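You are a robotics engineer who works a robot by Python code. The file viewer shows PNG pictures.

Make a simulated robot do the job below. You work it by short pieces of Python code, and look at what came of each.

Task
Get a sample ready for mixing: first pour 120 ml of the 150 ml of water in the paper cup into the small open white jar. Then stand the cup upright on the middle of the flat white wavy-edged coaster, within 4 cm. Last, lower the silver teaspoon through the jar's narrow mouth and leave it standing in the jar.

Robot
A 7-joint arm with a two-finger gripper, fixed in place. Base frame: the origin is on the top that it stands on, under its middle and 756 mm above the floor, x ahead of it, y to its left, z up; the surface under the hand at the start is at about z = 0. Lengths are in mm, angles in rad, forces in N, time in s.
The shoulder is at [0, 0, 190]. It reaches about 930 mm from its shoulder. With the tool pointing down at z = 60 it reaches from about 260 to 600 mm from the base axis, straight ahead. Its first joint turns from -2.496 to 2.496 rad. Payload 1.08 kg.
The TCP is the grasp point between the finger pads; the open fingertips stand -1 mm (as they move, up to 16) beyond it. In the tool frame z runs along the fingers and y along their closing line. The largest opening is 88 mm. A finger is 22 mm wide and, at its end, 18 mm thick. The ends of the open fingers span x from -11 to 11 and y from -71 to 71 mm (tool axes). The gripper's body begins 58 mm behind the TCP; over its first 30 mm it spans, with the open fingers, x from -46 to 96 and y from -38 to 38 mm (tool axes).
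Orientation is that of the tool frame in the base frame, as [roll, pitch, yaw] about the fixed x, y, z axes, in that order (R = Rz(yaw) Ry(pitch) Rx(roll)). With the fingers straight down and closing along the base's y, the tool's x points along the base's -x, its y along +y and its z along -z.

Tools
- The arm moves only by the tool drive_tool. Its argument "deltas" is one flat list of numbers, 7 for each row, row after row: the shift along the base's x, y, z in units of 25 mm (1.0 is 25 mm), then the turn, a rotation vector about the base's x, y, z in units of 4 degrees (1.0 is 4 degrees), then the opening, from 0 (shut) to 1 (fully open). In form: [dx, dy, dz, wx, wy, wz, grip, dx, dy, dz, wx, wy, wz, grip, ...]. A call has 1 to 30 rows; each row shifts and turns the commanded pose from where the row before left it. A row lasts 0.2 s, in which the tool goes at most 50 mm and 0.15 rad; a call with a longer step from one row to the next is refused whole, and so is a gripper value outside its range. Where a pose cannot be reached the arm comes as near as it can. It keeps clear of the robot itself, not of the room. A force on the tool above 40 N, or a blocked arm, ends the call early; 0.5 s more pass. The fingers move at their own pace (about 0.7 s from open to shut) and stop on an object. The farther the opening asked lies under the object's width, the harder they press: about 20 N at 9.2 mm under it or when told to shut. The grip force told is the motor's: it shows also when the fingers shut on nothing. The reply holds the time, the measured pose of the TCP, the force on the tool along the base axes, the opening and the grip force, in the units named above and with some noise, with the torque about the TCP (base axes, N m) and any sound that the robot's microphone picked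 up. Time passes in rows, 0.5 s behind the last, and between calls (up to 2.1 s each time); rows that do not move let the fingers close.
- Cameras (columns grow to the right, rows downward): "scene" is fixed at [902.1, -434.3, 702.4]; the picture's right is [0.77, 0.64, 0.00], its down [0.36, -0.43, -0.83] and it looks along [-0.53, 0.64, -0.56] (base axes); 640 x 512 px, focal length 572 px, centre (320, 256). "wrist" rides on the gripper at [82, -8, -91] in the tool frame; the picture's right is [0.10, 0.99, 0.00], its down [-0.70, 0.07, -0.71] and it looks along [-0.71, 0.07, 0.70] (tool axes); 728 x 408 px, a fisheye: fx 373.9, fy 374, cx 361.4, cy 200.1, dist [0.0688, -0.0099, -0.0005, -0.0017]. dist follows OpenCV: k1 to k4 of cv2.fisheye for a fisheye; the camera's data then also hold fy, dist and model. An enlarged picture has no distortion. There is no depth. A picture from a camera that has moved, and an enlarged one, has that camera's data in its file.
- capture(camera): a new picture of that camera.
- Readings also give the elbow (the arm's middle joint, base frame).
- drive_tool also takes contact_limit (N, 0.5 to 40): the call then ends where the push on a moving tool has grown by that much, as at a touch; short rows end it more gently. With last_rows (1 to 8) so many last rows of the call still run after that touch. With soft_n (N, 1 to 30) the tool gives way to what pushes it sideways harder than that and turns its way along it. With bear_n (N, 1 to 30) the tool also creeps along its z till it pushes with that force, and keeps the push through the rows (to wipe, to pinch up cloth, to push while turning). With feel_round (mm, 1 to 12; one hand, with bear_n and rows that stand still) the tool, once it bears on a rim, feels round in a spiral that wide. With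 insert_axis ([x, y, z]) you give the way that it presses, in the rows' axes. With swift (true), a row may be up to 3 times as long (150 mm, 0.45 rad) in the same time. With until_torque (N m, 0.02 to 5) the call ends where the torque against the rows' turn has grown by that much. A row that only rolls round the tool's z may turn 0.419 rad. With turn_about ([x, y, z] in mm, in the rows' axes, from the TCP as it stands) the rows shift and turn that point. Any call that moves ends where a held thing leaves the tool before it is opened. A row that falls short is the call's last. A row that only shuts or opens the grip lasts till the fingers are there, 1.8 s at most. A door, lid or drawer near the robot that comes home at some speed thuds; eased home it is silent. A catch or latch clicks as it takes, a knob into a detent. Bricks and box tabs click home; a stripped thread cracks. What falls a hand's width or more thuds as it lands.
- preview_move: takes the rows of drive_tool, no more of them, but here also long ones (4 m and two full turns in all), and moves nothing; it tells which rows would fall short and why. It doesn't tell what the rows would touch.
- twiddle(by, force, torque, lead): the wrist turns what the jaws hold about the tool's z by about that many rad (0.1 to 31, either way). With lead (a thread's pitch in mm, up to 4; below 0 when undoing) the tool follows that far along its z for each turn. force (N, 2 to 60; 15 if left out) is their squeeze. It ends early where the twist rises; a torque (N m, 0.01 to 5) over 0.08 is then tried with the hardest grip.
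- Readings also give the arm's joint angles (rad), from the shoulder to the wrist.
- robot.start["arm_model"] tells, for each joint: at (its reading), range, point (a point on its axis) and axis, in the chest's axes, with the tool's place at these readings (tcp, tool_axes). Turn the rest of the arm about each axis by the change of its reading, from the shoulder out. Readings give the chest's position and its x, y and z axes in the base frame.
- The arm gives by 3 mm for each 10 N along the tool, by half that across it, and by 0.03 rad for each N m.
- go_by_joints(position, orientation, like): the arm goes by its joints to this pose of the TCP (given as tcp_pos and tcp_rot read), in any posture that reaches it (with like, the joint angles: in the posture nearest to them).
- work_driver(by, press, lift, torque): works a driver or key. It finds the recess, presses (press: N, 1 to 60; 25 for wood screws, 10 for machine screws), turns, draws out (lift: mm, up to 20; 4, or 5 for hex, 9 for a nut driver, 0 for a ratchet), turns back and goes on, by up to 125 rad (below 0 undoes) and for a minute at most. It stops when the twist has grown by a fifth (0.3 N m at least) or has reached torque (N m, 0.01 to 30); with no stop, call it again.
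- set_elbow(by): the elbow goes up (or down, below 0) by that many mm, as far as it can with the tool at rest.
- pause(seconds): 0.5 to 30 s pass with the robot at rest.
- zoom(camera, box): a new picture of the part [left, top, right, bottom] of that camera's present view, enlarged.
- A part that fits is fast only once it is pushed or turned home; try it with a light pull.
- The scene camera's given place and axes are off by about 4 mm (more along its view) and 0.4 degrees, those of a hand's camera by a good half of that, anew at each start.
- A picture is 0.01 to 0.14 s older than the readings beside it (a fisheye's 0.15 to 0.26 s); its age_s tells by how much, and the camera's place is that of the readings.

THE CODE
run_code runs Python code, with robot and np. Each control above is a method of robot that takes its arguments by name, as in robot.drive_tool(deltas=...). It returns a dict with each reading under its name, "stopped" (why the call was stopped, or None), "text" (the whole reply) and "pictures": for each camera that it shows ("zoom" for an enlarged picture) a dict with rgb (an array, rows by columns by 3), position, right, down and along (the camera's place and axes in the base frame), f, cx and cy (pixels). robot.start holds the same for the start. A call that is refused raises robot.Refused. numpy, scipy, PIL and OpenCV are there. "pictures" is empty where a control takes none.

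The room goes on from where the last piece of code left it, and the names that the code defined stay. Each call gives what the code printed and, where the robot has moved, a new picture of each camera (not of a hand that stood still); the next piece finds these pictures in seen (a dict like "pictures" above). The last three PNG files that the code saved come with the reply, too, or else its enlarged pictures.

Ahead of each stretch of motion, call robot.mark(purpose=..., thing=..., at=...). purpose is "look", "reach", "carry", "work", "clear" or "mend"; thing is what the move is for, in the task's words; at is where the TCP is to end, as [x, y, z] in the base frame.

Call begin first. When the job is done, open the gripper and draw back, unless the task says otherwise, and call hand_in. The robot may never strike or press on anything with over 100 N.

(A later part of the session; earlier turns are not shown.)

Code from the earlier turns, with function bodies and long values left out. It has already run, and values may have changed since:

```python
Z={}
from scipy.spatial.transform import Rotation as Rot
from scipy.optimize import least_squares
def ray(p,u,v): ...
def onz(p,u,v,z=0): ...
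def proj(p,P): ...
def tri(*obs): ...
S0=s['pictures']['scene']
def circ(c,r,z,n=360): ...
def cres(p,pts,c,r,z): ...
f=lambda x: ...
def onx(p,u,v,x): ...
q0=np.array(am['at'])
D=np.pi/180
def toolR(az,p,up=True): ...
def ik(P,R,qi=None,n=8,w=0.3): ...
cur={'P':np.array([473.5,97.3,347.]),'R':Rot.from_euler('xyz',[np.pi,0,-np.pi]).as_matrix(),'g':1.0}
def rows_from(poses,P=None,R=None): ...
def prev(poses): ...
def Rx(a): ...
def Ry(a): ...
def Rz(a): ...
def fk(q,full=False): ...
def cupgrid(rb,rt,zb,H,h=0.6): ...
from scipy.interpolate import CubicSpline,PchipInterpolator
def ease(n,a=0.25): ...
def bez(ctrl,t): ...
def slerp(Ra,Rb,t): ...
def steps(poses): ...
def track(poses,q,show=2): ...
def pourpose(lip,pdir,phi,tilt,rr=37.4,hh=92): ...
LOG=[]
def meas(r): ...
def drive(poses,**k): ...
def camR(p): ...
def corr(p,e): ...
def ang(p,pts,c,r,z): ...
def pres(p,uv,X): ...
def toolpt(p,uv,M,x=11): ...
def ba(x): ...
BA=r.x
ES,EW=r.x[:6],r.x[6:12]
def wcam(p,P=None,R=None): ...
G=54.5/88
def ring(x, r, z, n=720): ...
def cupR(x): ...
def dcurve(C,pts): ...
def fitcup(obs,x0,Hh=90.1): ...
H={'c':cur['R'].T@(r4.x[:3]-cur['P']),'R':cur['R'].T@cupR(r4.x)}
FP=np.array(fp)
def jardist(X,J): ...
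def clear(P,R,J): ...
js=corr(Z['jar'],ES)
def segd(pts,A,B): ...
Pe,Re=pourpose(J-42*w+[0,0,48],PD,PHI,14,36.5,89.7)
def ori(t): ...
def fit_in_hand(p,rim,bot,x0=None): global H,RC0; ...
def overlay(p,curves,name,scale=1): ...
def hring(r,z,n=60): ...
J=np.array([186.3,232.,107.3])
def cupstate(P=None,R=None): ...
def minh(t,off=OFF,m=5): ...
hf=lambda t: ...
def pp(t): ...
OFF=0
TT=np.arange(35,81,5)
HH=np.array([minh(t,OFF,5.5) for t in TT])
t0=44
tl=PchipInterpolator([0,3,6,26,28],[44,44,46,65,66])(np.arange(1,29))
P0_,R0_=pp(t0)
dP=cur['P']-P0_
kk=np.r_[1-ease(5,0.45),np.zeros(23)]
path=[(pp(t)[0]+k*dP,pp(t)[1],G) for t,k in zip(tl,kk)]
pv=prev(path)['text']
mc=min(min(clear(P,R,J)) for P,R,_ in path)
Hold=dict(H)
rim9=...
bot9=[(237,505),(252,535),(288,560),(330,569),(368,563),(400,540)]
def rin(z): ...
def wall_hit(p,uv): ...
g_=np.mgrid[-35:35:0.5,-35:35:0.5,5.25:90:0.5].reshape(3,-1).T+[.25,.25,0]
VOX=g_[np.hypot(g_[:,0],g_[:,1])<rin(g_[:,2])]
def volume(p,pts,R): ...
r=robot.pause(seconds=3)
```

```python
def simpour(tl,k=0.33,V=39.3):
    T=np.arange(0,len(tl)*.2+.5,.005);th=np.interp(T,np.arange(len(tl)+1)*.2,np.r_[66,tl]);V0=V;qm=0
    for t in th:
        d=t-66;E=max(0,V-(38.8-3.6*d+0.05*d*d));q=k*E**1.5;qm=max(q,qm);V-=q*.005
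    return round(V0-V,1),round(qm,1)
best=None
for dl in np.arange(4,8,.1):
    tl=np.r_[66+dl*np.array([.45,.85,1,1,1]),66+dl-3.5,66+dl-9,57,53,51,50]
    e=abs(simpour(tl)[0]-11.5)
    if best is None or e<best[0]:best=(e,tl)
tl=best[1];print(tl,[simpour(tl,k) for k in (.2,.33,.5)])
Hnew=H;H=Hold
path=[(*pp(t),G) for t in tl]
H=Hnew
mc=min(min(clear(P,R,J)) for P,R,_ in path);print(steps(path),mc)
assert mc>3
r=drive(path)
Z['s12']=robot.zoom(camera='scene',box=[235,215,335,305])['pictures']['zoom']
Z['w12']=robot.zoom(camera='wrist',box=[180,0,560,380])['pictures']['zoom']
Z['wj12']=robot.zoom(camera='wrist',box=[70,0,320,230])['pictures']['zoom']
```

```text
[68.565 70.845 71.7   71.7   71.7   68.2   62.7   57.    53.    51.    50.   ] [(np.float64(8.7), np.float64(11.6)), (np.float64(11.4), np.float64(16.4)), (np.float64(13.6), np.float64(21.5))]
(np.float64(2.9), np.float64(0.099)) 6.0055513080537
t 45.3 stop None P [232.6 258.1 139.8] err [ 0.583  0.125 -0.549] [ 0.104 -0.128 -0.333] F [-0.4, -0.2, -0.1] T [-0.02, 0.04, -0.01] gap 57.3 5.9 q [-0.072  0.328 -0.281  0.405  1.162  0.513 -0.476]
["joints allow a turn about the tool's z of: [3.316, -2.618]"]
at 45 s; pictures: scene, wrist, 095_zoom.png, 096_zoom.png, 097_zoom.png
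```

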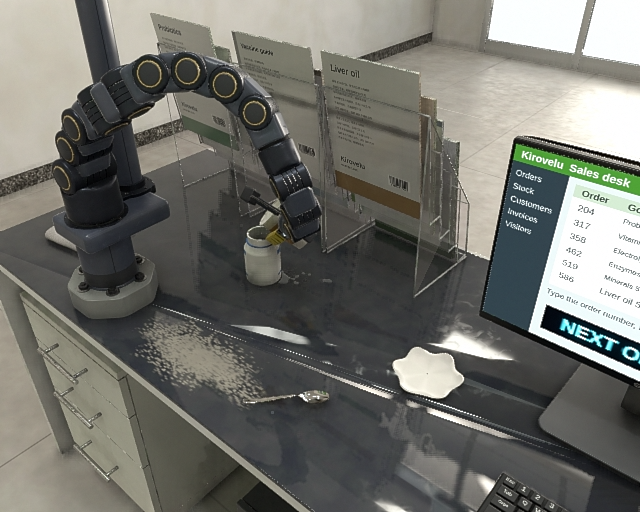

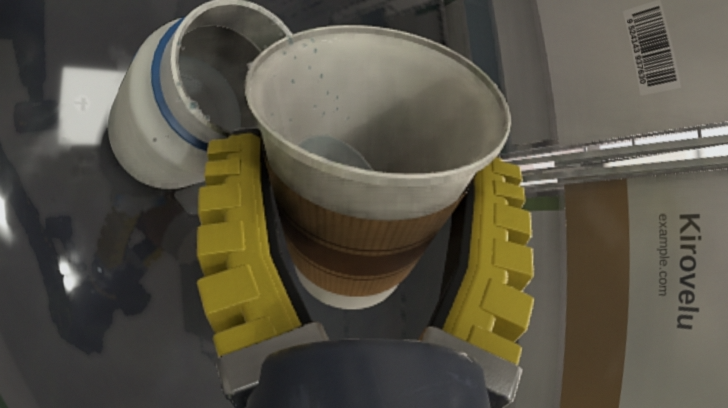

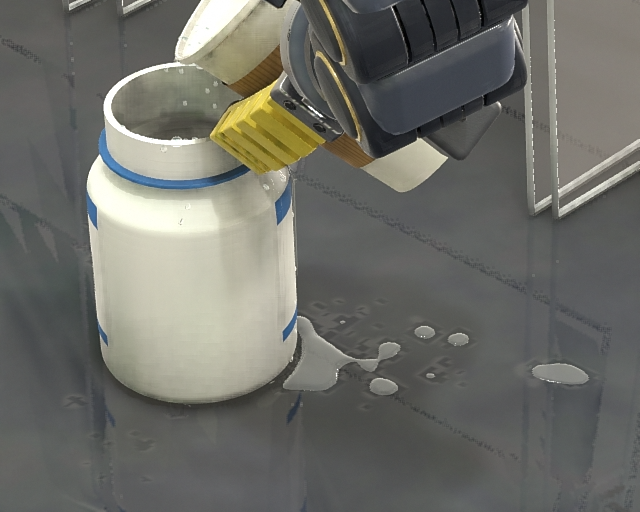

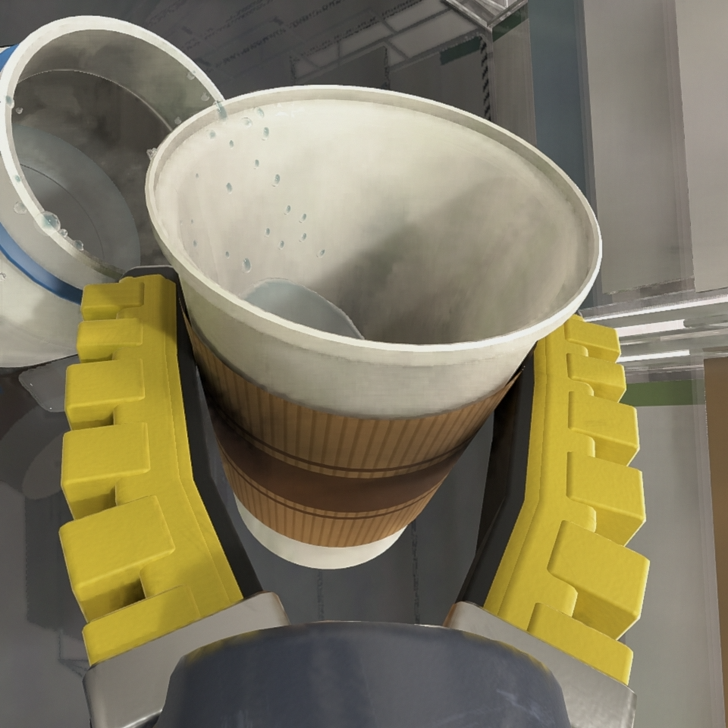

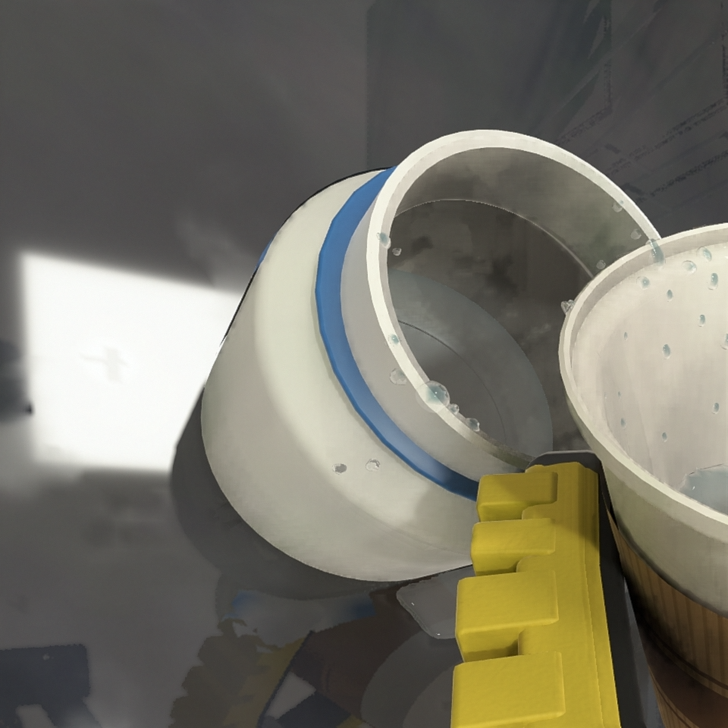

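```python
volume(Z['w12'],[(246,296),(255,284),(272,279),(300,285),(330,302),(352,322),(362,336)],cur['R'])
def jarlevel(p,pts,rj):
    out=[]
    for uv in pts:
        o,d=ray(p,*uv);oo=o[:2]-J[:2];dd=d[:2];a=dd@dd;b=2*oo@dd;c=oo@oo-rj*rj
        t=(-b+np.sqrt(b*b-4*a*c))/(2*a);out.append(o[2]+t*d[2])
    return np.array(out)
for rj in (32.5,33.5,34.5):
    lv=jarlevel(wcam(Z['wj12']),[(392,272),(430,280),(470,302),(510,340),(540,385),(552,425)],rj);print(rj,lv,np.pi*rj*rj*(lv.mean()-3)/1000)
# calibration on the full cup in hand
Hn=H;H=Hold
volume(Z['w6'],[(192,240),(215,203),(260,177),(310,171),(370,185),(430,218),(475,268),(502,322)],Re);H=Hn
r=robot.pause(seconds=3);print(r['mean force'])
Z['w13']=robot.zoom(camera='wrist',box=[270,90,410,200])['pictures']['zoom']
Z['wj13']=robot.zoom(camera='wrist',box=[160,20,280,150])['pictures']['zoom']
Z['s13']=robot.zoom(camera='scene',box=[255,250,335,300])['pictures']['zoom']
```

```text
levels rel. lip [-22.547 -21.714 -21.711 -22.015 -21.835 -21.501 -21.669] z [50.124 51.556 50.544 46.411 40.425 34.705 30.898]
tilt 49.021098695576484 V 31.655875 V at lip 111.671625
32.5 [35.542 36.303 35.405 34.339 35.294 36.175] 107.87749150674229
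33.5 [33.14  34.262 33.588 32.612 33.495 34.145] 107.67468601992663
34.5 [30.78  32.238 31.775 30.885 31.7   32.132] 106.88654489802757
levels rel. lip [-12.145 -12.734 -13.185 -13.434 -13.96  -13.963 -14.292 -13.002] z [74.58  75.5   75.475 74.271 71.232 67.385 62.924 60.672]
tilt 16.10894872546994 V 148.157625 V at lip 192.901125
[0.09, 0.09, -0.52]
at 49 s; pictures: scene, wrist, 100_zoom.png, 101_zoom.png, 102_zoom.png
```

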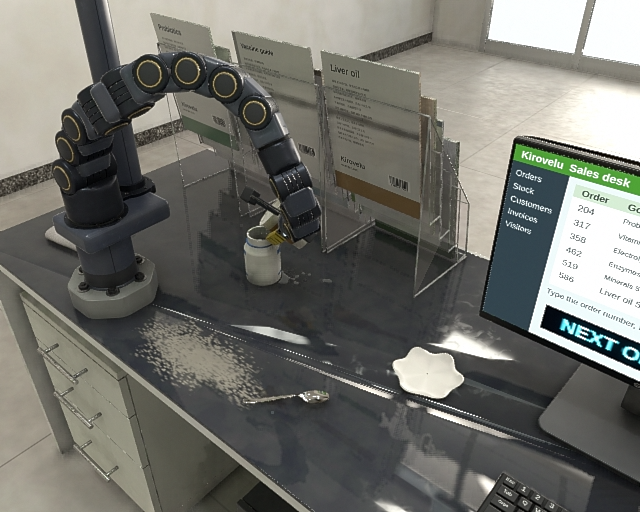

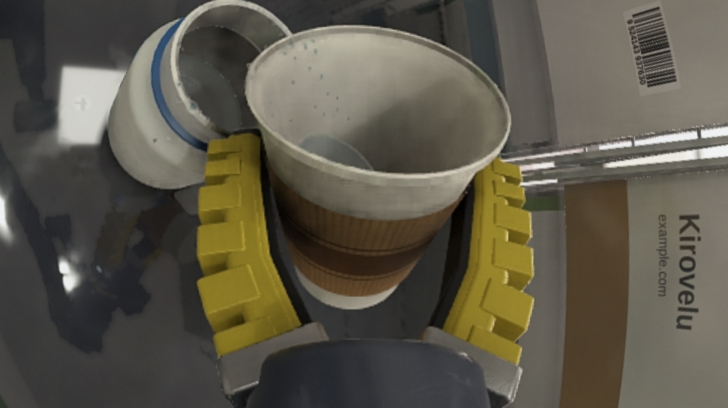

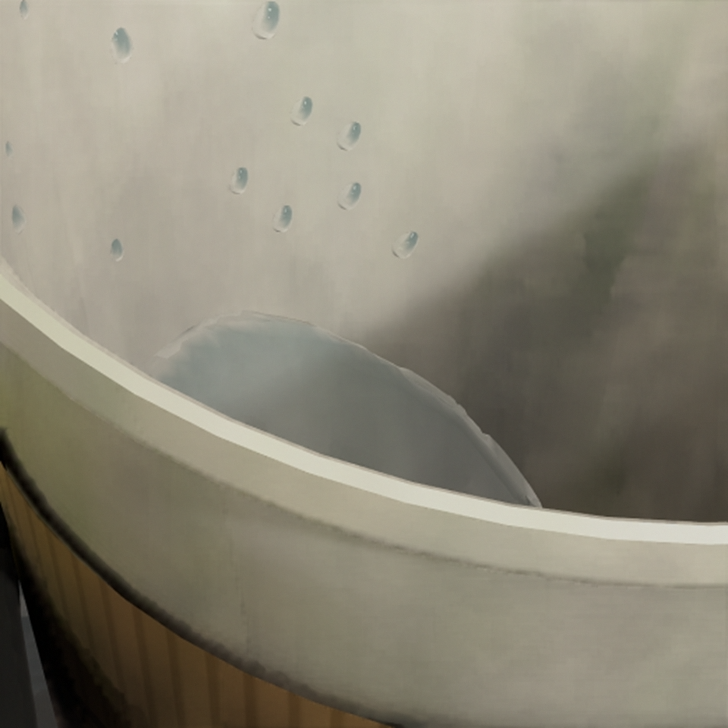

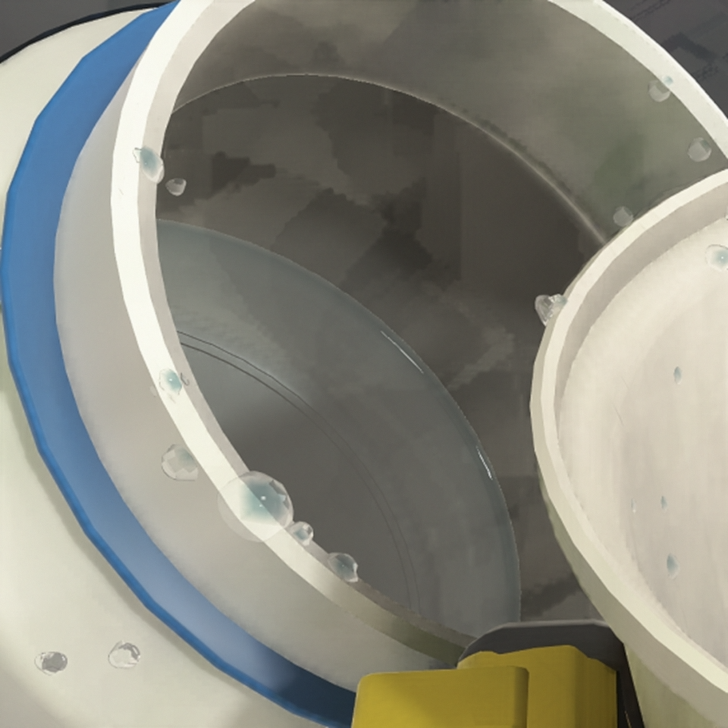

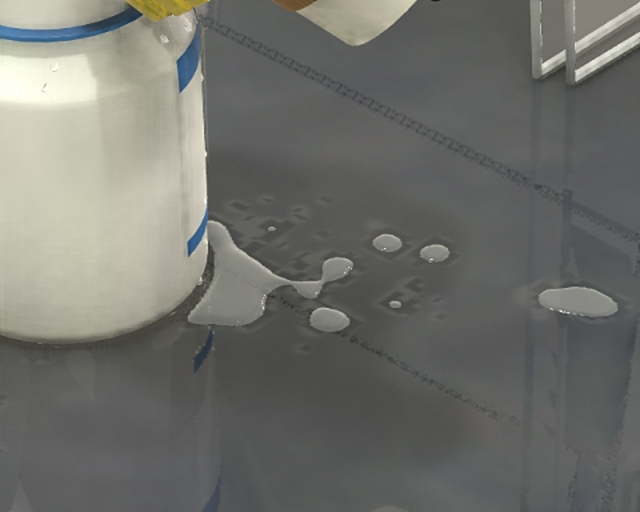

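```python
wj=wcam(Z['wj12'])
jo12=[(367,250),(372,210),(395,168),(435,139),(480,130),(530,137),(580,160),(625,197),(658,236),(372,300),(395,360),(425,402),(470,442),(510,464)]
jb12=[(203,425),(210,460),(232,502),(270,542),(320,570),(380,581),(430,576),(470,564)]
for z in (105,107.3,109):print(z,least_squares(lambda x:cres(wj,jo12,x[:2],x[2],z),[190,230,28]).x)
for z in (0,3,6):print('base',z,cres(wj,jb12,J[:2],0,z))
w13=wcam(Z['wj13'])
wl=[(160,219),(220,232),(290,262),(360,308),(430,370),(480,438),(510,510),(521,590)]
fl1=[(178,330),(240,357),(300,400),(355,462),(398,535),(416,610)]
def refr(p,uv,L,rj):
    o,d=ray(p,*uv);e=o+d*(L-o[2])/d[2];h=d[:2]/1.333;d2=np.r_[h,-np.sqrt(1-h@h)]
    oo=e[:2]-J[:2];a=h@h;b=2*oo@h;c=oo@oo-rj*rj;t=(-b+np.sqrt(b*b-4*a*c))/(2*a);return e[2]+t*d2[2]
for rj in (33,34,35):
    lv=jarlevel(w13,wl,rj);print(rj,lv,np.array([refr(w13,uv,lv.mean(),rj) for uv in fl1]))
volume(Z['w13'],[(150,362),(190,328),(250,312),(320,327),(400,368),(470,415),(520,472),(541,505)],cur['R'])
# jar outer radius from silhouettes
for n,a,b in (('jar',(214,300),(428,300)),):
    for uv in (a,b):
        o,d=ray(js,*uv);nn=np.array([-d[1],d[0]])/np.hypot(d[0],d[1]);print('side',(o[:2]-J[:2])@nn)
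p=corr(Z['s13'],ES);g=p['rgb'].astype(float).mean(2);m=(g>132);m[:215]=0;m[340:]=0;m[:,:188]=0;m[:275,:207]=0
A=np.linalg.norm(np.cross(onz(p,301,280)-onz(p,300,280),onz(p,300,281)-onz(p,300,280)));print('wet area',m.sum()*A)
```

```text
105 [184.805 233.299  28.233]
107.3 [185.838 232.174  27.701]
109 [186.602 231.342  27.307]
base 0 [35.628 35.313 35.016 35.136 35.399 35.557 36.403 38.552]
base 3 [35.914 35.746 35.567 35.712 35.881 35.803 36.339 38.16 ]
base 6 [36.215 36.187 36.12  36.289 36.367 36.065 36.3   37.798]
33 [36.937 36.674 35.922 35.275 35.819 36.341 36.395 36.077] [-2.912 -2.978 -3.946 -5.566 -5.636 -6.666]
34 [34.517 34.538 34.01  33.502 34.113 34.608 34.542 33.953] [-5.359 -5.146 -5.951 -7.541 -7.741 -9.116]
35 [32.142 32.425 32.106 31.731 32.406 32.877 32.696 31.85 ] [ -7.788  -7.309  -7.961  -9.522  -9.845 -11.549]
levels rel. lip [-20.987 -21.032 -21.282 -21.723 -21.88  -21.268 -21.176 -21.363] z [52.582 52.795 51.387 47.933 42.831 38.167 33.13  30.256]
tilt 49.021098695576484 V 33.094125 V at lip 111.671625
side 35.46135465401218
side -37.39092428832088
wet area 503.17417181660056
at 49 s; pictures: none, as the robot has not moved
```

```python
cs=corr(Z['coaster'],ES);cw=corr(Z['wco'],EW)
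for a,b in (((88,195),(338,135)),((243,85),(585,215)),((465,130),(594,455)),((559,297),(372,624)),((405,424),(150,568)),((142,345),(95,355))):
    X,e=tri((cs,*a),(cw,*b));print(X,np.round(e,1),np.hypot(*(X[:2]-BA[19:21])),np.degrees(np.arctan2(X[1]-BA[20],X[0]-BA[19])))
CO=np.array([600,209,5.])
def cuppose(c,a,tilt=0,phi=0):
    Rc=Rz((a+phi)*D)@Ry(tilt*D)@Rz(-phi*D);R=Rc@H['R'].T;return np.array(c)-R@H['c'],R
for a in (50,60,70,80,90,100):
    P,R=cuppose(CO,a);e,q=ik(P,R,qi=np.array([0,.55,.1,.2,1.6,.4,.8]));print(a,P,round(e,1),q,fk(q,True)[2][-5:-1].round().tolist())
for a in (125,135,145,155):
    R=toolR(a,0);P=np.r_[J[:2],0]-12*R[:,2]
    for z in (130,250):
        e,q=ik(P+[0,0,z],R,qi=cur['q']);print('ins',a,z,round(e,1),q,round(segd(fk(q,True)[2],S0['position'],J)))
print(ik(np.array([415,-22,16.]),toolR(224,90),qi=q0));print(cupstate())
```

```text
[543.956 190.247   5.024] [1. 1.] 58.79274256604302 -162.7061393758571
[553.983 246.004   9.118] [0.2 0.2] 59.927101031783664 140.3000471133737
[607.551 267.383   9.543] [1.1 1.1] 60.12339027240754 82.8725328786862
[655.864 228.095  11.455] [1.1 1.1] 59.37672533382671 20.06443652076053
[647.04  170.905   8.637] [0.1 0.1] 59.66448339569371 -38.105546029268154
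[589.628 145.881  17.648] [1.9 1.9] 62.72252032769849 -99.60247081318498
50 [596.102 204.418  59.96 ] 0.0 [-0.111  0.544  0.054  0.287  2.224  0.428  0.28 ] [[416.0, 19.0, 139.0], [447.0, 37.0, 96.0], [484.0, 71.0, 71.0], [522.0, 117.0, 67.0]]
60 [596.957 203.81   59.96 ] 0.0 [-0.006  0.573  0.014  0.221  1.982  0.423  0.482] [[441.0, -5.0, 134.0], [475.0, 15.0, 94.0], [510.0, 53.0, 71.0], [540.0, 104.0, 67.0]]
70 [597.904 203.361  59.96 ] 0.0 [0.032 0.622 0.013 0.124 1.743 0.442 0.759] [[466.0, -23.0, 125.0], [506.0, -1.0, 91.0], [538.0, 39.0, 71.0], [559.0, 96.0, 67.0]]
80 [598.915 203.082  59.96 ] 14.6 [-0.002  0.646  0.046  0.066  1.602  0.476  0.936] [[479.0, -31.0, 131.0], [522.0, -9.0, 101.0], [553.0, 33.0, 82.0], [566.0, 91.0, 76.0]]
90 [599.959 202.984  59.96 ] 36.6 [0.004 0.646 0.047 0.046 1.501 0.5   1.006] [[487.0, -35.0, 144.0], [530.0, -13.0, 116.0], [558.0, 31.0, 95.0], [565.0, 90.0, 88.0]]
100 [601.005 203.068  59.96 ] 59.3 [0.006 0.646 0.048 0.028 1.419 0.527 1.052] [[493.0, -37.0, 156.0], [536.0, -14.0, 129.0], [562.0, 31.0, 108.0], [563.0, 90.0, 98.0]]
ins 125 130 0.0 [-0.066  0.427  0.026  0.48   0.977  0.508 -0.042] 14
ins 125 250 0.0 [-0.085  0.282  0.119  0.541  0.852  0.509  0.189] 47
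ins 135 130 0.0 [-0.134  0.434  0.023  0.435  0.876  0.541  0.083] 13
ins 135 250 0.0 [-0.177  0.298  0.127  0.492  0.754  0.552  0.296] 26
ins 145 130 0.0 [-0.216  0.445  0.032  0.39   0.777  0.579  0.183] 11
ins 145 250 0.0 [-0.265  0.315  0.126  0.444  0.683  0.6    0.368] 34
ins 155 130 0.0 [-0.261  0.459  0.005  0.344  0.725  0.622  0.255] 14
ins 155 250 0.0 [-0.341  0.335  0.11   0.396  0.638  0.651  0.41 ] 65
(np.float64(4.3535507617193955e-05), array([ 0.055,  0.352,  0.001,  0.422, -0.002,  0.132, -0.822]))
(np.float64(49.021098695576484), np.float64(213.16529266586255), np.float64(55.458016915226594), array([185.448, 233.488, 133.025]))
at 49 s; pictures: none, as the robot has not moved
```

```python
tl0,pd0,ph0,_=cupstate();a0=pd0-ph0;AC=62
Pc,Rc_=cuppose(CO,AC);Pa=Pc+[0,0,11]
sm=lambda x:(lambda k:k*k*(3-2*k))(np.clip(x,0,1))
n=28;ts=ease(n,0.3);path=[]
for i,t in enumerate(ts):
    P=bez([cur['P'],cur['P']+[120,40,25],[520,215,150],Pa+[0,0,55],Pa],t)
    R=cuppose(CO,a0+(AC-a0)*(1-(1-t)**1.35),tl0*(1-sm((i+1)/15)),ph0)[1]
    path.append((P,R,G))
qq=track(path,cur['q'],3)
mc=min(min(clear(P,R,J)) for P,R,_ in path);pv=prev(path+[(Pc,Rc_,G)])['text'];print(steps(path),mc,pv,max((FP@R.T+P)[:,1].max() for P,R,_ in path))
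if pv=='every row is in reach' and mc>4 and steps(path)[1]<0.15:
    robot.mark(purpose='carry',thing='paper cup',at=[float(x) for x in Pc])
    r=drive(path)
    Z['s14']=robot.zoom(camera='scene',box=[345,280,495,420])['pictures']['zoom']
    Z['w14']=robot.zoom(camera='wrist',box=[180,0,560,380])['pictures']['zoom']
```

```text
0 [232. 258. 140.] 0.0 [-0.068  0.329 -0.282  0.402  1.156  0.516 -0.458]
3 [249. 263. 143.] 0.0 [-0.034  0.352 -0.268  0.371  1.128  0.534 -0.252]
6 [306. 268. 150.] 0.0 [ 0.021  0.399 -0.199  0.317  1.124  0.554  0.114]
9 [386. 259. 152.] 0.0 [ 0.051  0.454 -0.103  0.262  1.191  0.567  0.463]
12 [462. 241. 146.] 0.0 [ 0.049  0.5   -0.028  0.222  1.332  0.56   0.688]
15 [524. 223. 133.] 0.0 [0.034 0.524 0.015 0.205 1.487 0.521 0.739]
18 [569. 210. 115.] 0.0 [0.002 0.539 0.04  0.206 1.652 0.475 0.693]
21 [593. 205.  91.] 0.0 [-0.043  0.552  0.059  0.215  1.82   0.443  0.597]
24 [597. 204.  74.] 0.0 [-0.069  0.563  0.067  0.219  1.903  0.435  0.54 ]
27 [597. 204.  71.] 0.0 [-0.072  0.566  0.067  0.218  1.911  0.434  0.535]
(np.float64(27.3), np.float64(0.135)) 6.342761650405225 every row is in reach 310.0108686994328
t 54.6 stop None P [597.4 204.1  72. ] err [0.26  0.393 1.04 ] [ 0.186 -0.011  0.262] F [0.3, 0.3, 0.1] T [0.0, 0.0, 0.01] gap 57.3 5.7 q [-0.202  0.571  0.157  0.209  1.878  0.449  0.572]
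["joints allow a turn about the tool's z of: [2.443, -3.84]"]
at 55 s; pictures: scene, wrist, 106_zoom.png, 107_zoom.png
```

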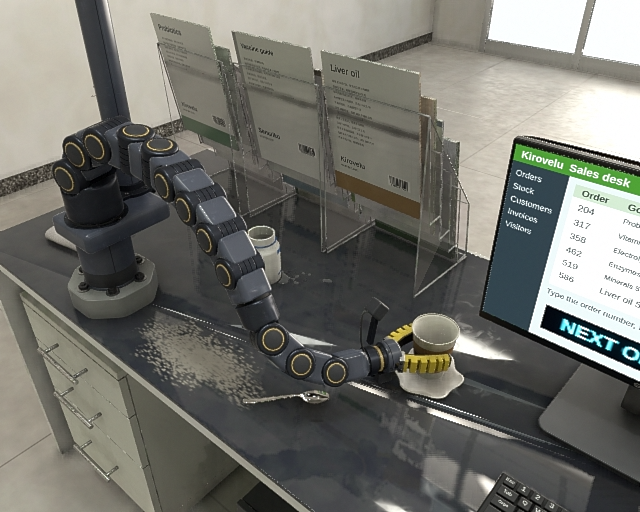

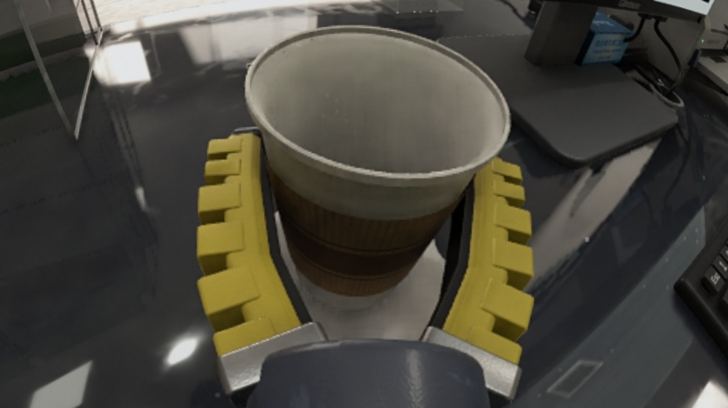

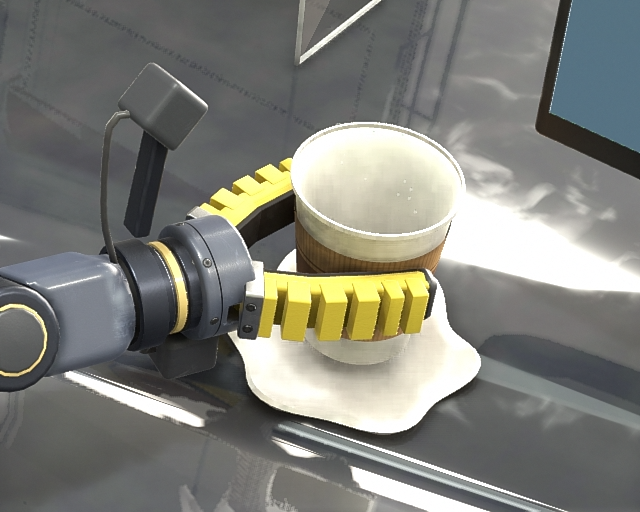

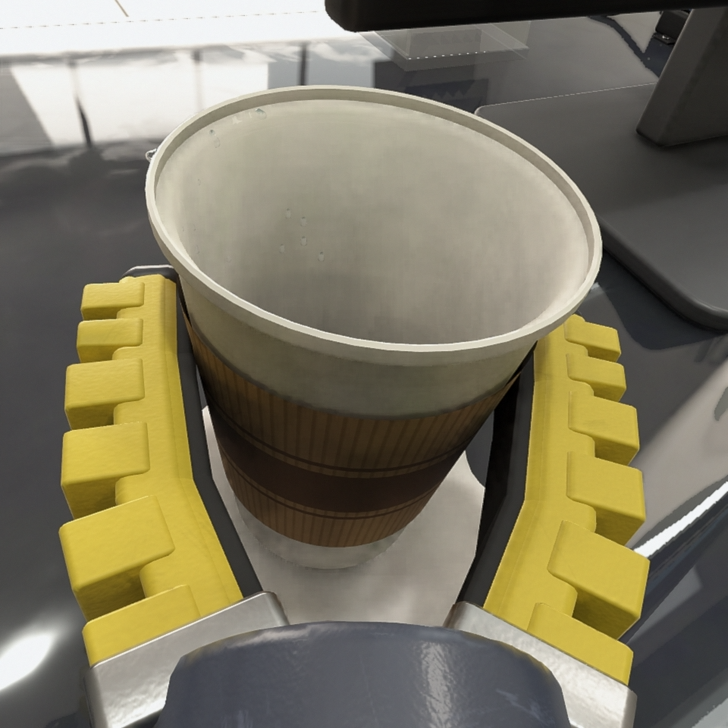

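```python
path=[(Pa-[0,0,d],Rc_,G) for d in (2.5,5.5,8,9.5,10.7,11.8,12.8,13.8)]
r=drive(path,contact_limit=1.5)
Z['s15']=robot.zoom(camera='scene',box=[345,280,495,420])['pictures']['zoom']
Z['w15']=robot.zoom(camera='wrist',box=[180,0,560,380])['pictures']['zoom']
```

```text
t 56.7 stop stopped in row 8: the force on the tool changed by as much as was asked; the commanded pose now lies on the row's line, as far along as the tool got P [597.5 203.3  60. ] err [ 0.36  -0.407  2.84 ] [ 0.24  -0.031  0.147] F [0.8, 0.5, -1.1] T [-0.02, 0.0, 0.02] gap 56.7 6.0 q [-0.202  0.586  0.154  0.197  1.89   0.45   0.579]
["joints allow a turn about the tool's z of: [2.443, -3.84]", "stopped in row 8: the force on the tool changed by as much as was asked; the commanded pose now lies on the row's line, as far along as the tool got"]
at 57 s; pictures: scene, wrist, 110_zoom.png, 111_zoom.png
```

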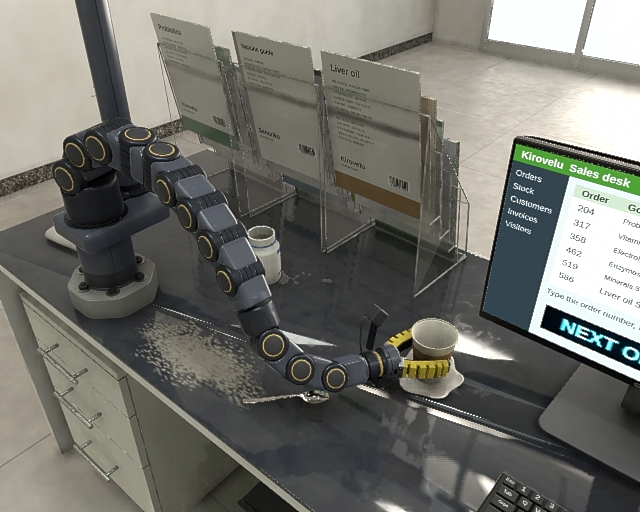

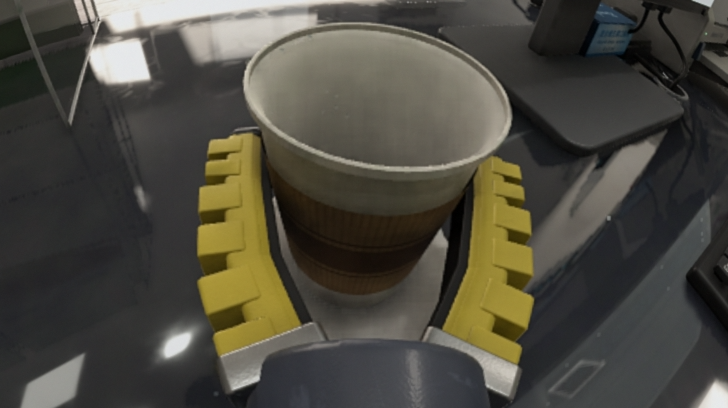

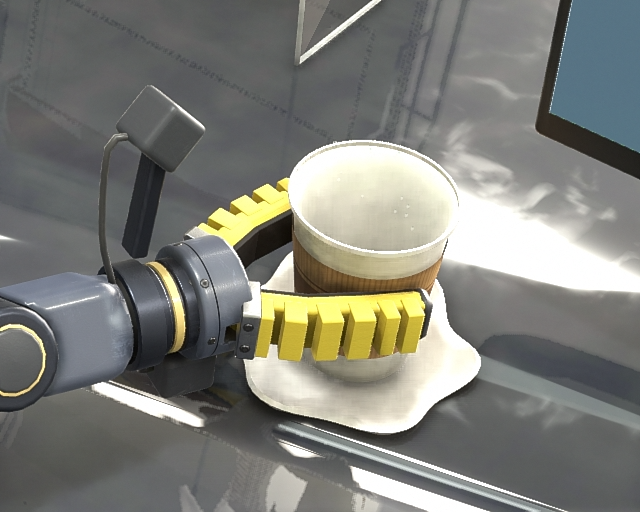

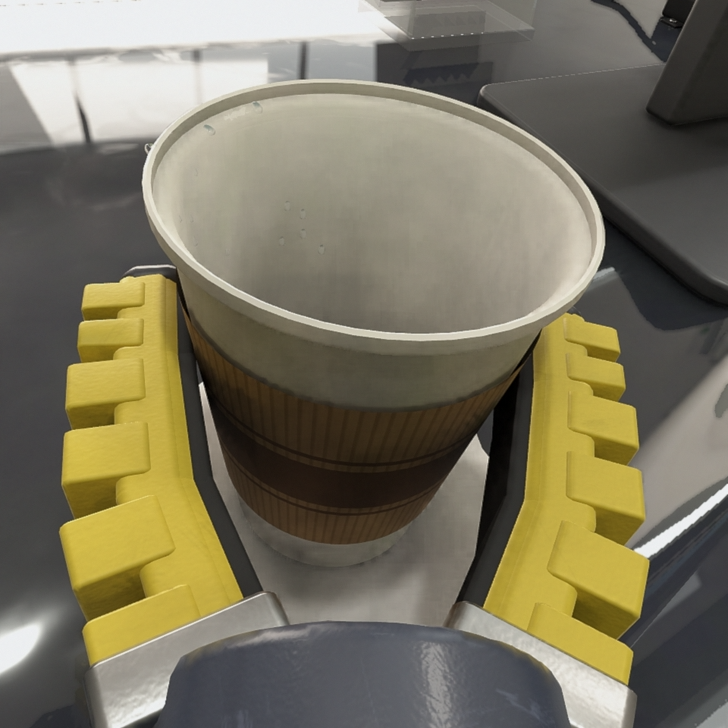

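```python
cur['P']=np.array([Pa[0],Pa[1],59.5]);cur['R']=Rc_
uC=np.array([np.cos(AC*D),np.sin(AC*D),0]);P0=cur['P'].copy();Pb=P0-75*uC+[0,0,60]
path=[(P0,Rc_,g) for g in (0.72,0.86,1.0)]+[(bez([P0,P0-45*uC+[0,0,14],Pb],t),slerp(Rc_,toolR(AC+4,14),t*t),1.0) for t in ease(8,0.4)]
qq=track(path,cur['q'],2);pv=prev(path)['text'];print(steps(path),pv)
ss=corr(Z['spoon'],ES)
for uv,z in [((45,262),3),((100,260),3),((380,229),12),((550,235),10),((465,201),9),((465,277),6)]: print(onz(ss,*uv,z))
if pv=='every row is in reach':
    robot.mark(purpose='clear',thing='paper cup',at=[float(x) for x in Pb])
    r=drive(path)
    Z['s16']=robot.zoom(camera='scene',box=[365,295,495,410])['pictures']['zoom']
    Z['sp16']=robot.zoom(camera='scene',box=[235,360,345,440])['pictures']['zoom']
```

```text
0 [597. 204.  60.] 0.0 [-0.203  0.585  0.154  0.199  1.89   0.449  0.577]
2 [597. 204.  60.] 0.0 [-0.203  0.585  0.154  0.199  1.89   0.449  0.577]
4 [593. 195.  63.] 0.0 [-0.195  0.575  0.165  0.213  1.865  0.455  0.554]
6 [578. 167.  82.] 0.0 [-0.145  0.53   0.189  0.258  1.729  0.454  0.512]
8 [565. 143. 110.] 0.0 [-0.062  0.472  0.181  0.294  1.554  0.426  0.547]
10 [562. 137. 120.] 0.0 [-0.035  0.455  0.172  0.302  1.501  0.415  0.577]
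(np.float64(20.4), np.float64(0.056)) every row is in reach
[405.504 -34.593   3.   ]
[416.557 -24.295   3.   ]
[473.614  27.968  12.   ]
[509.553  57.938  10.   ]
[482.971  52.971   9.   ]
[499.119  34.118   6.   ]
t 59.8 stop None P [561.9 137.8 119.5] err [-0.029  0.314  0.   ] [ 0.154 -0.014  0.033] F [0.1, -0.5, -1.5] T [0.03, 0.02, -0.03] gap 87.9 0.2 q [-0.044  0.456  0.178  0.302  1.499  0.415  0.578]
["joints allow a turn about the tool's z of: [2.443, -3.84]"]
at 60 s; pictures: scene, wrist, 115_zoom.png, 116_zoom.png
```

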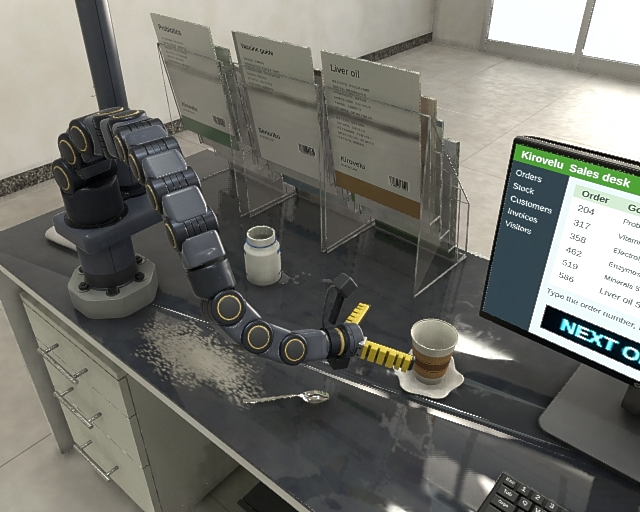

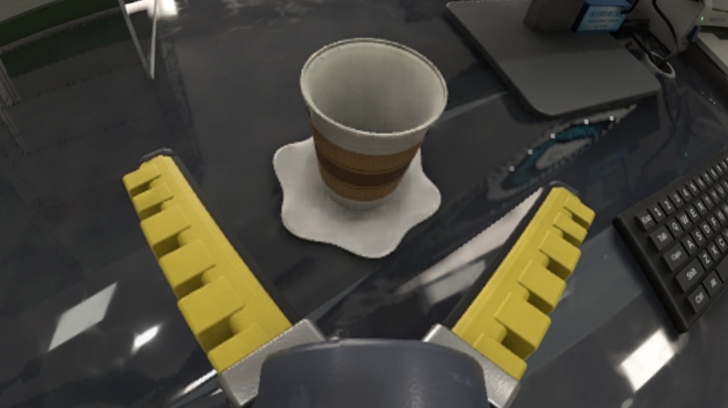

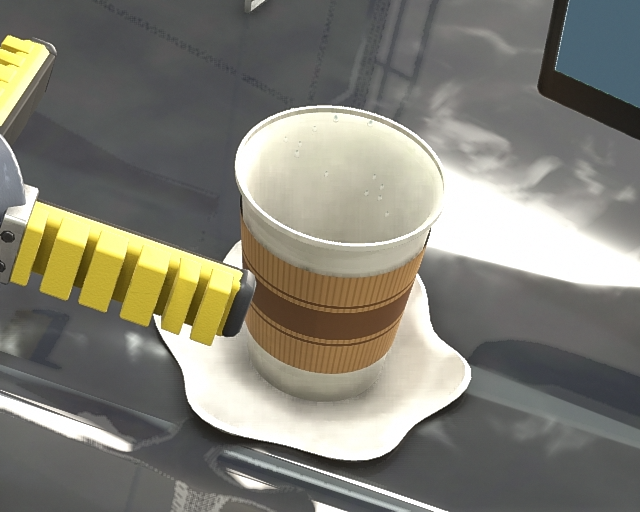

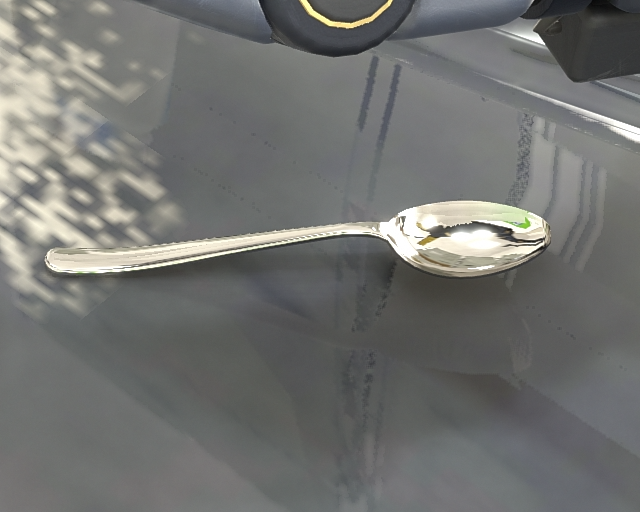

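```python
p=corr(Z['s16'],ES)
print('cup rim',least_squares(lambda x:cres(p,[(235,168),(255,127),(330,106),(405,126),(445,186),(420,230),(345,246),(270,222)],x[:2],x[2],94.5),[600,200,37]).x,'base',least_squares(lambda x:cres(p,[(250,358),(270,385),(315,402),(360,394),(382,372)],x[:2],25.1,5),[600,210]).x)
SA=41.7;uS=np.array([np.cos(SA*D),np.sin(SA*D),0]);SE=np.array([405.5,-34.6,0])
Rs=toolR(SA+180,90);Ps=SE+13*uS+[0,0,45]
P0,R0=cur['P'].copy(),cur['R'].copy();print(np.linalg.norm(Rot.from_matrix(Rs@R0.T).as_rotvec())/D)
path=[(bez([P0,P0+[-40,-70,70],Ps+[0,0,130],Ps],t),slerp(R0,Rs,t),1-(1-26/88)*sm((t-.2)/.7)) for t in ease(26,0.2)]
qq=track(path,cur['q'],3);pv=prev(path)['text'];print(steps(path),pv)
FO=np.r_[FP,[[x,y,z] for x in (-11,11) for y in (-73,-60,60,73) for z in (-20,0)]]
print('min z',min((FO@R.T+P)[:,2].min() for P,R,_ in path),'cup dist',min(np.linalg.norm((FO@R.T+P)[:,:2]-CO[:2],axis=1).min() for P,R,_ in path),'links z',min(fk(q,True)[2][:-1,2].min() for q in qq))
if pv=='every row is in reach' and steps(path)[1]<0.15:
    robot.mark(purpose='reach',thing='silver teaspoon',at=[float(Ps[0]),float(Ps[1]),16.])
    r=drive(path)
    Z['w17']=robot.zoom(camera='wrist',box=[230,80,490,340])['pictures']['zoom']
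    Z['s17']=robot.zoom(camera='scene',box=[210,315,340,420])['pictures']['zoom']
```

```text
cup rim [602.623 207.567  37.653] base [603.469 207.457]
160.90630153353897
0 [562. 137. 120.] 0.0 [-0.04   0.455  0.177  0.301  1.492  0.415  0.579]
3 [553. 122. 133.] 0.0 [0.032 0.451 0.147 0.277 1.338 0.44  0.574]
6 [529.  91. 152.] 0.0 [0.141 0.446 0.097 0.227 1.071 0.5   0.504]
9 [502.  59. 161.] 0.0 [0.22  0.436 0.048 0.192 0.849 0.55  0.328]
12 [474.  29. 157.] 0.0 [ 0.285  0.411 -0.013  0.195  0.656  0.557  0.055]
15 [448.   4. 141.] 0.0 [ 0.33   0.373 -0.084  0.24   0.512  0.504 -0.267]
18 [428. -15. 112.] 0.0 [ 0.324  0.334 -0.144  0.312  0.438  0.396 -0.591]
21 [417. -25.  70.] 0.0 [ 0.25   0.316 -0.168  0.391  0.414  0.247 -0.884]
24 [415. -26.  46.] 0.0 [ 0.195  0.321 -0.163  0.425  0.403  0.164 -1.009]
25 [415. -26.  45.] 0.0 [ 0.194  0.321 -0.163  0.425  0.402  0.162 -1.011]
(np.float64(15.3), np.float64(0.135)) every row is in reach
min z 35.39861793727564 cup dist 77.03127328332349 links z 147.68826163303214
t 65.2 stop None P [415.4 -25.9  46.4] err [0.194 0.052 1.4  ] [ 0.177 -0.149 -0.298] F [0.6, -0.6, -0.3] T [-0.01, -0.02, -0.02] gap 27.9 3.5 q [ 0.255  0.318 -0.239  0.421  0.576  0.173 -1.091]
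["joints allow a turn about the tool's z of: [4.189, -2.443]"]
at 65 s; pictures: scene, wrist, 120_zoom.png, 121_zoom.png
```

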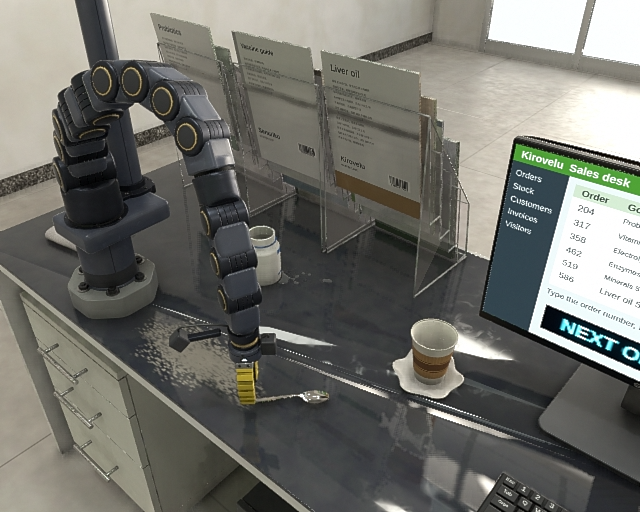

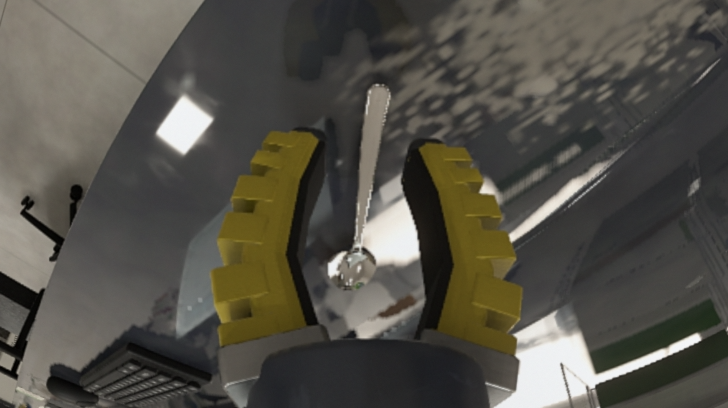

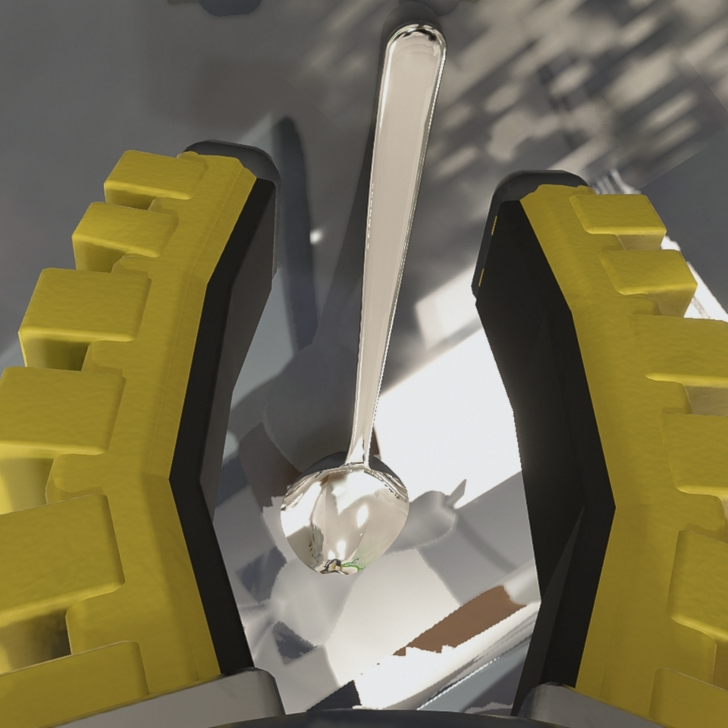

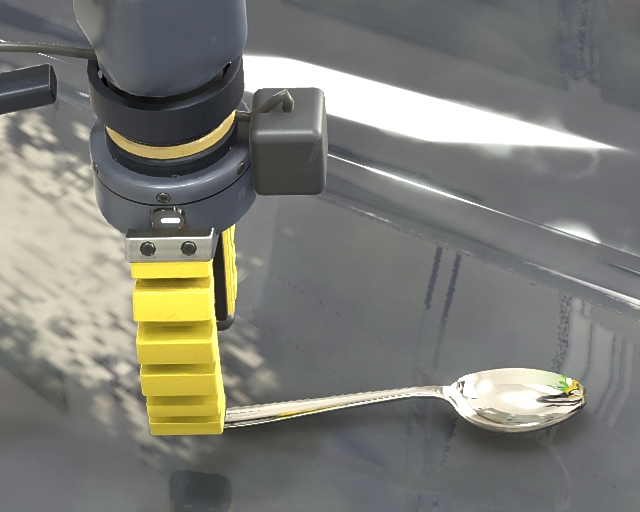

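```python
w17=wcam(Z['w17']);Mc=(cur['P'],cur['R']);SP={}
for n,a,b in (('end',(45,261),(419,24)),('neck',(382,229),(358,462)),('tip',(551,234),(337,574))):
    X,e=tri((ss,*a),(w17,*b));SP[n]=X;print(n,X,np.round(e,1),'tool',Rs.T@(X-cur['P']))
for uv,z in (((419,24),3),((386,50),3),((446,56),3),((372,160),4),((425,165),4),((358,462),12),((337,574),10),((281,510),9),((409,505),9)):
    print(uv,Rs.T@(onz(w17,*uv,z)-cur['P']))
for uv in [(274,182),(272,160),(245,145),(200,140),(180,152),(125,151),(235,283),(197,483),(500,202),(503,180),(530,170),(575,173),(590,186),(648,195),(545,305)]:print(uv,toolpt(w17,uv,Mc))
print('reported cam - my cam',corr(Z['w17'],EW)['position']-w17['position'])
Z['w18']=robot.zoom(camera='wrist',box=[255,70,475,220])['pictures']['zoom']
```

```text
end [402.642 -31.726  -0.527] [0.5 0.5] tool [13.222  4.047 45.527]
neck [472.344  30.364   9.586] [0.4 0.4] tool [-80.125   4.038  35.414]
tip [507.879  60.791   7.768] [0.7 0.7] tool [-126.898    3.117   37.232]
(419, 24) [14.545  4.014 42.   ]
(386, 50) [ 9.953 -0.253 42.   ]
(446, 56) [ 9.928  8.694 42.   ]
(372, 160) [-8.94  -0.335 41.   ]
(425, 165) [-8.987  8.253 41.   ]
(358, 462) [-77.411   4.037  33.   ]
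(337, 574) [-124.145    3.393   35.   ]
(281, 510) [-100.546  -11.009   36.   ]
(409, 505) [-95.452  17.011  36.   ]
(274, 182) [ 11.    -14.06    5.951]
(272, 160) [ 11.    -14.641  10.389]
(245, 145) [ 11.    -18.203  13.054]
(200, 140) [ 11.    -23.796  13.258]
(180, 152) [ 11.    -25.846  10.347]
(125, 151) [ 11.    -32.333   9.545]
(235, 283) [ 11.    -16.806 -12.396]
(197, 483) [ 11.    -17.404 -38.461]
(500, 202) [11.    13.362  5.913]
(503, 180) [11.    14.154 10.515]
(530, 170) [11.    17.882 13.198]
(575, 173) [11.    23.748 13.43 ]
(590, 186) [11.    25.305 10.892]
(648, 195) [11.    32.627 10.072]
(545, 305) [ 11.     16.73  -11.923]
reported cam - my cam [-3.01   2.387  0.054]
at 65 s; pictures: 123_zoom.png
```

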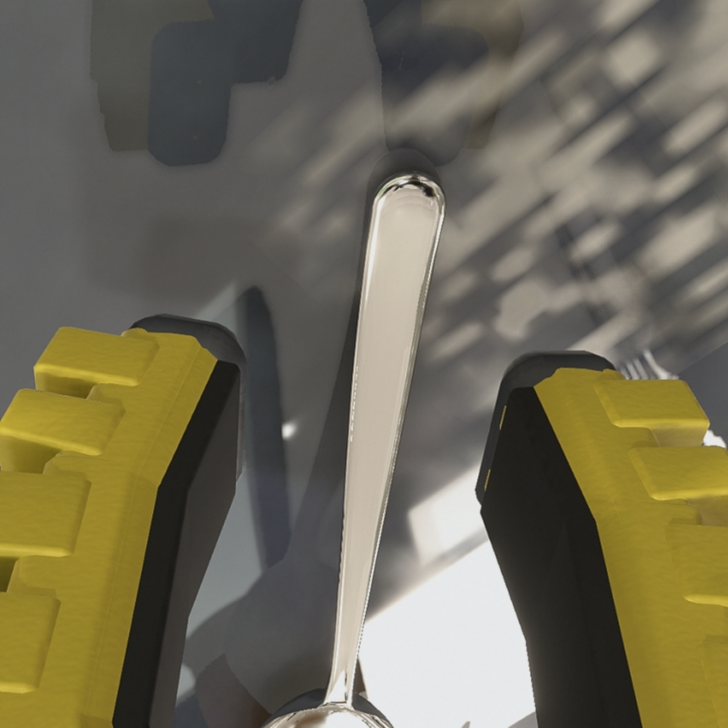

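```python
P0=cur['P'].copy();Pt=P0+Rs@np.array([-3,4.2,0]);g1=17/88
zs=[42,37.5,33,28.5,24,20.5,18.5,17.3,16.4,15.6,14.8,14.0,13.2,12.4]
path=[]
for i,z in enumerate(zs):
    k=sm((i+1)/5);P=P0+(Pt-P0)*k;P[2]=z;path.append((P,Rs,26/88+(g1-26/88)*k))
print(steps(path),prev(path)['text'])
robot.mark(purpose='reach',thing='silver teaspoon',at=[float(Pt[0]),float(Pt[1]),15.5])
r=drive(path,contact_limit=2.5)
Z['w19']=robot.zoom(camera='wrist',box=[275,80,455,220])['pictures']['zoom']
Z['s19']=robot.zoom(camera='scene',box=[215,345,340,435])['pictures']['zoom']
```

```text
(np.float64(4.8), np.float64(0.0)) every row is in reach
t 68.1 stop stopped in row 12: the force on the tool changed by as much as was asked; the commanded pose now lies on the row's line, as far along as the tool got P [415.1 -21.2  15.8] err [ 0.448 -0.38   3.4  ] [ 0.14  -0.106  0.045] F [0.4, -0.3, 0.4] T [0.0, 0.01, 0.05] gap 18.6 3.7 q [ 0.251  0.347 -0.241  0.414  0.572  0.15  -1.08 ]
["joints allow a turn about the tool's z of: [4.014, -2.443]", "stopped in row 12: the force on the tool changed by as much as was asked; the commanded pose now lies on the row's line, as far along as the tool got"]
at 68 s; pictures: scene, wrist, 126_zoom.png, 127_zoom.png
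```

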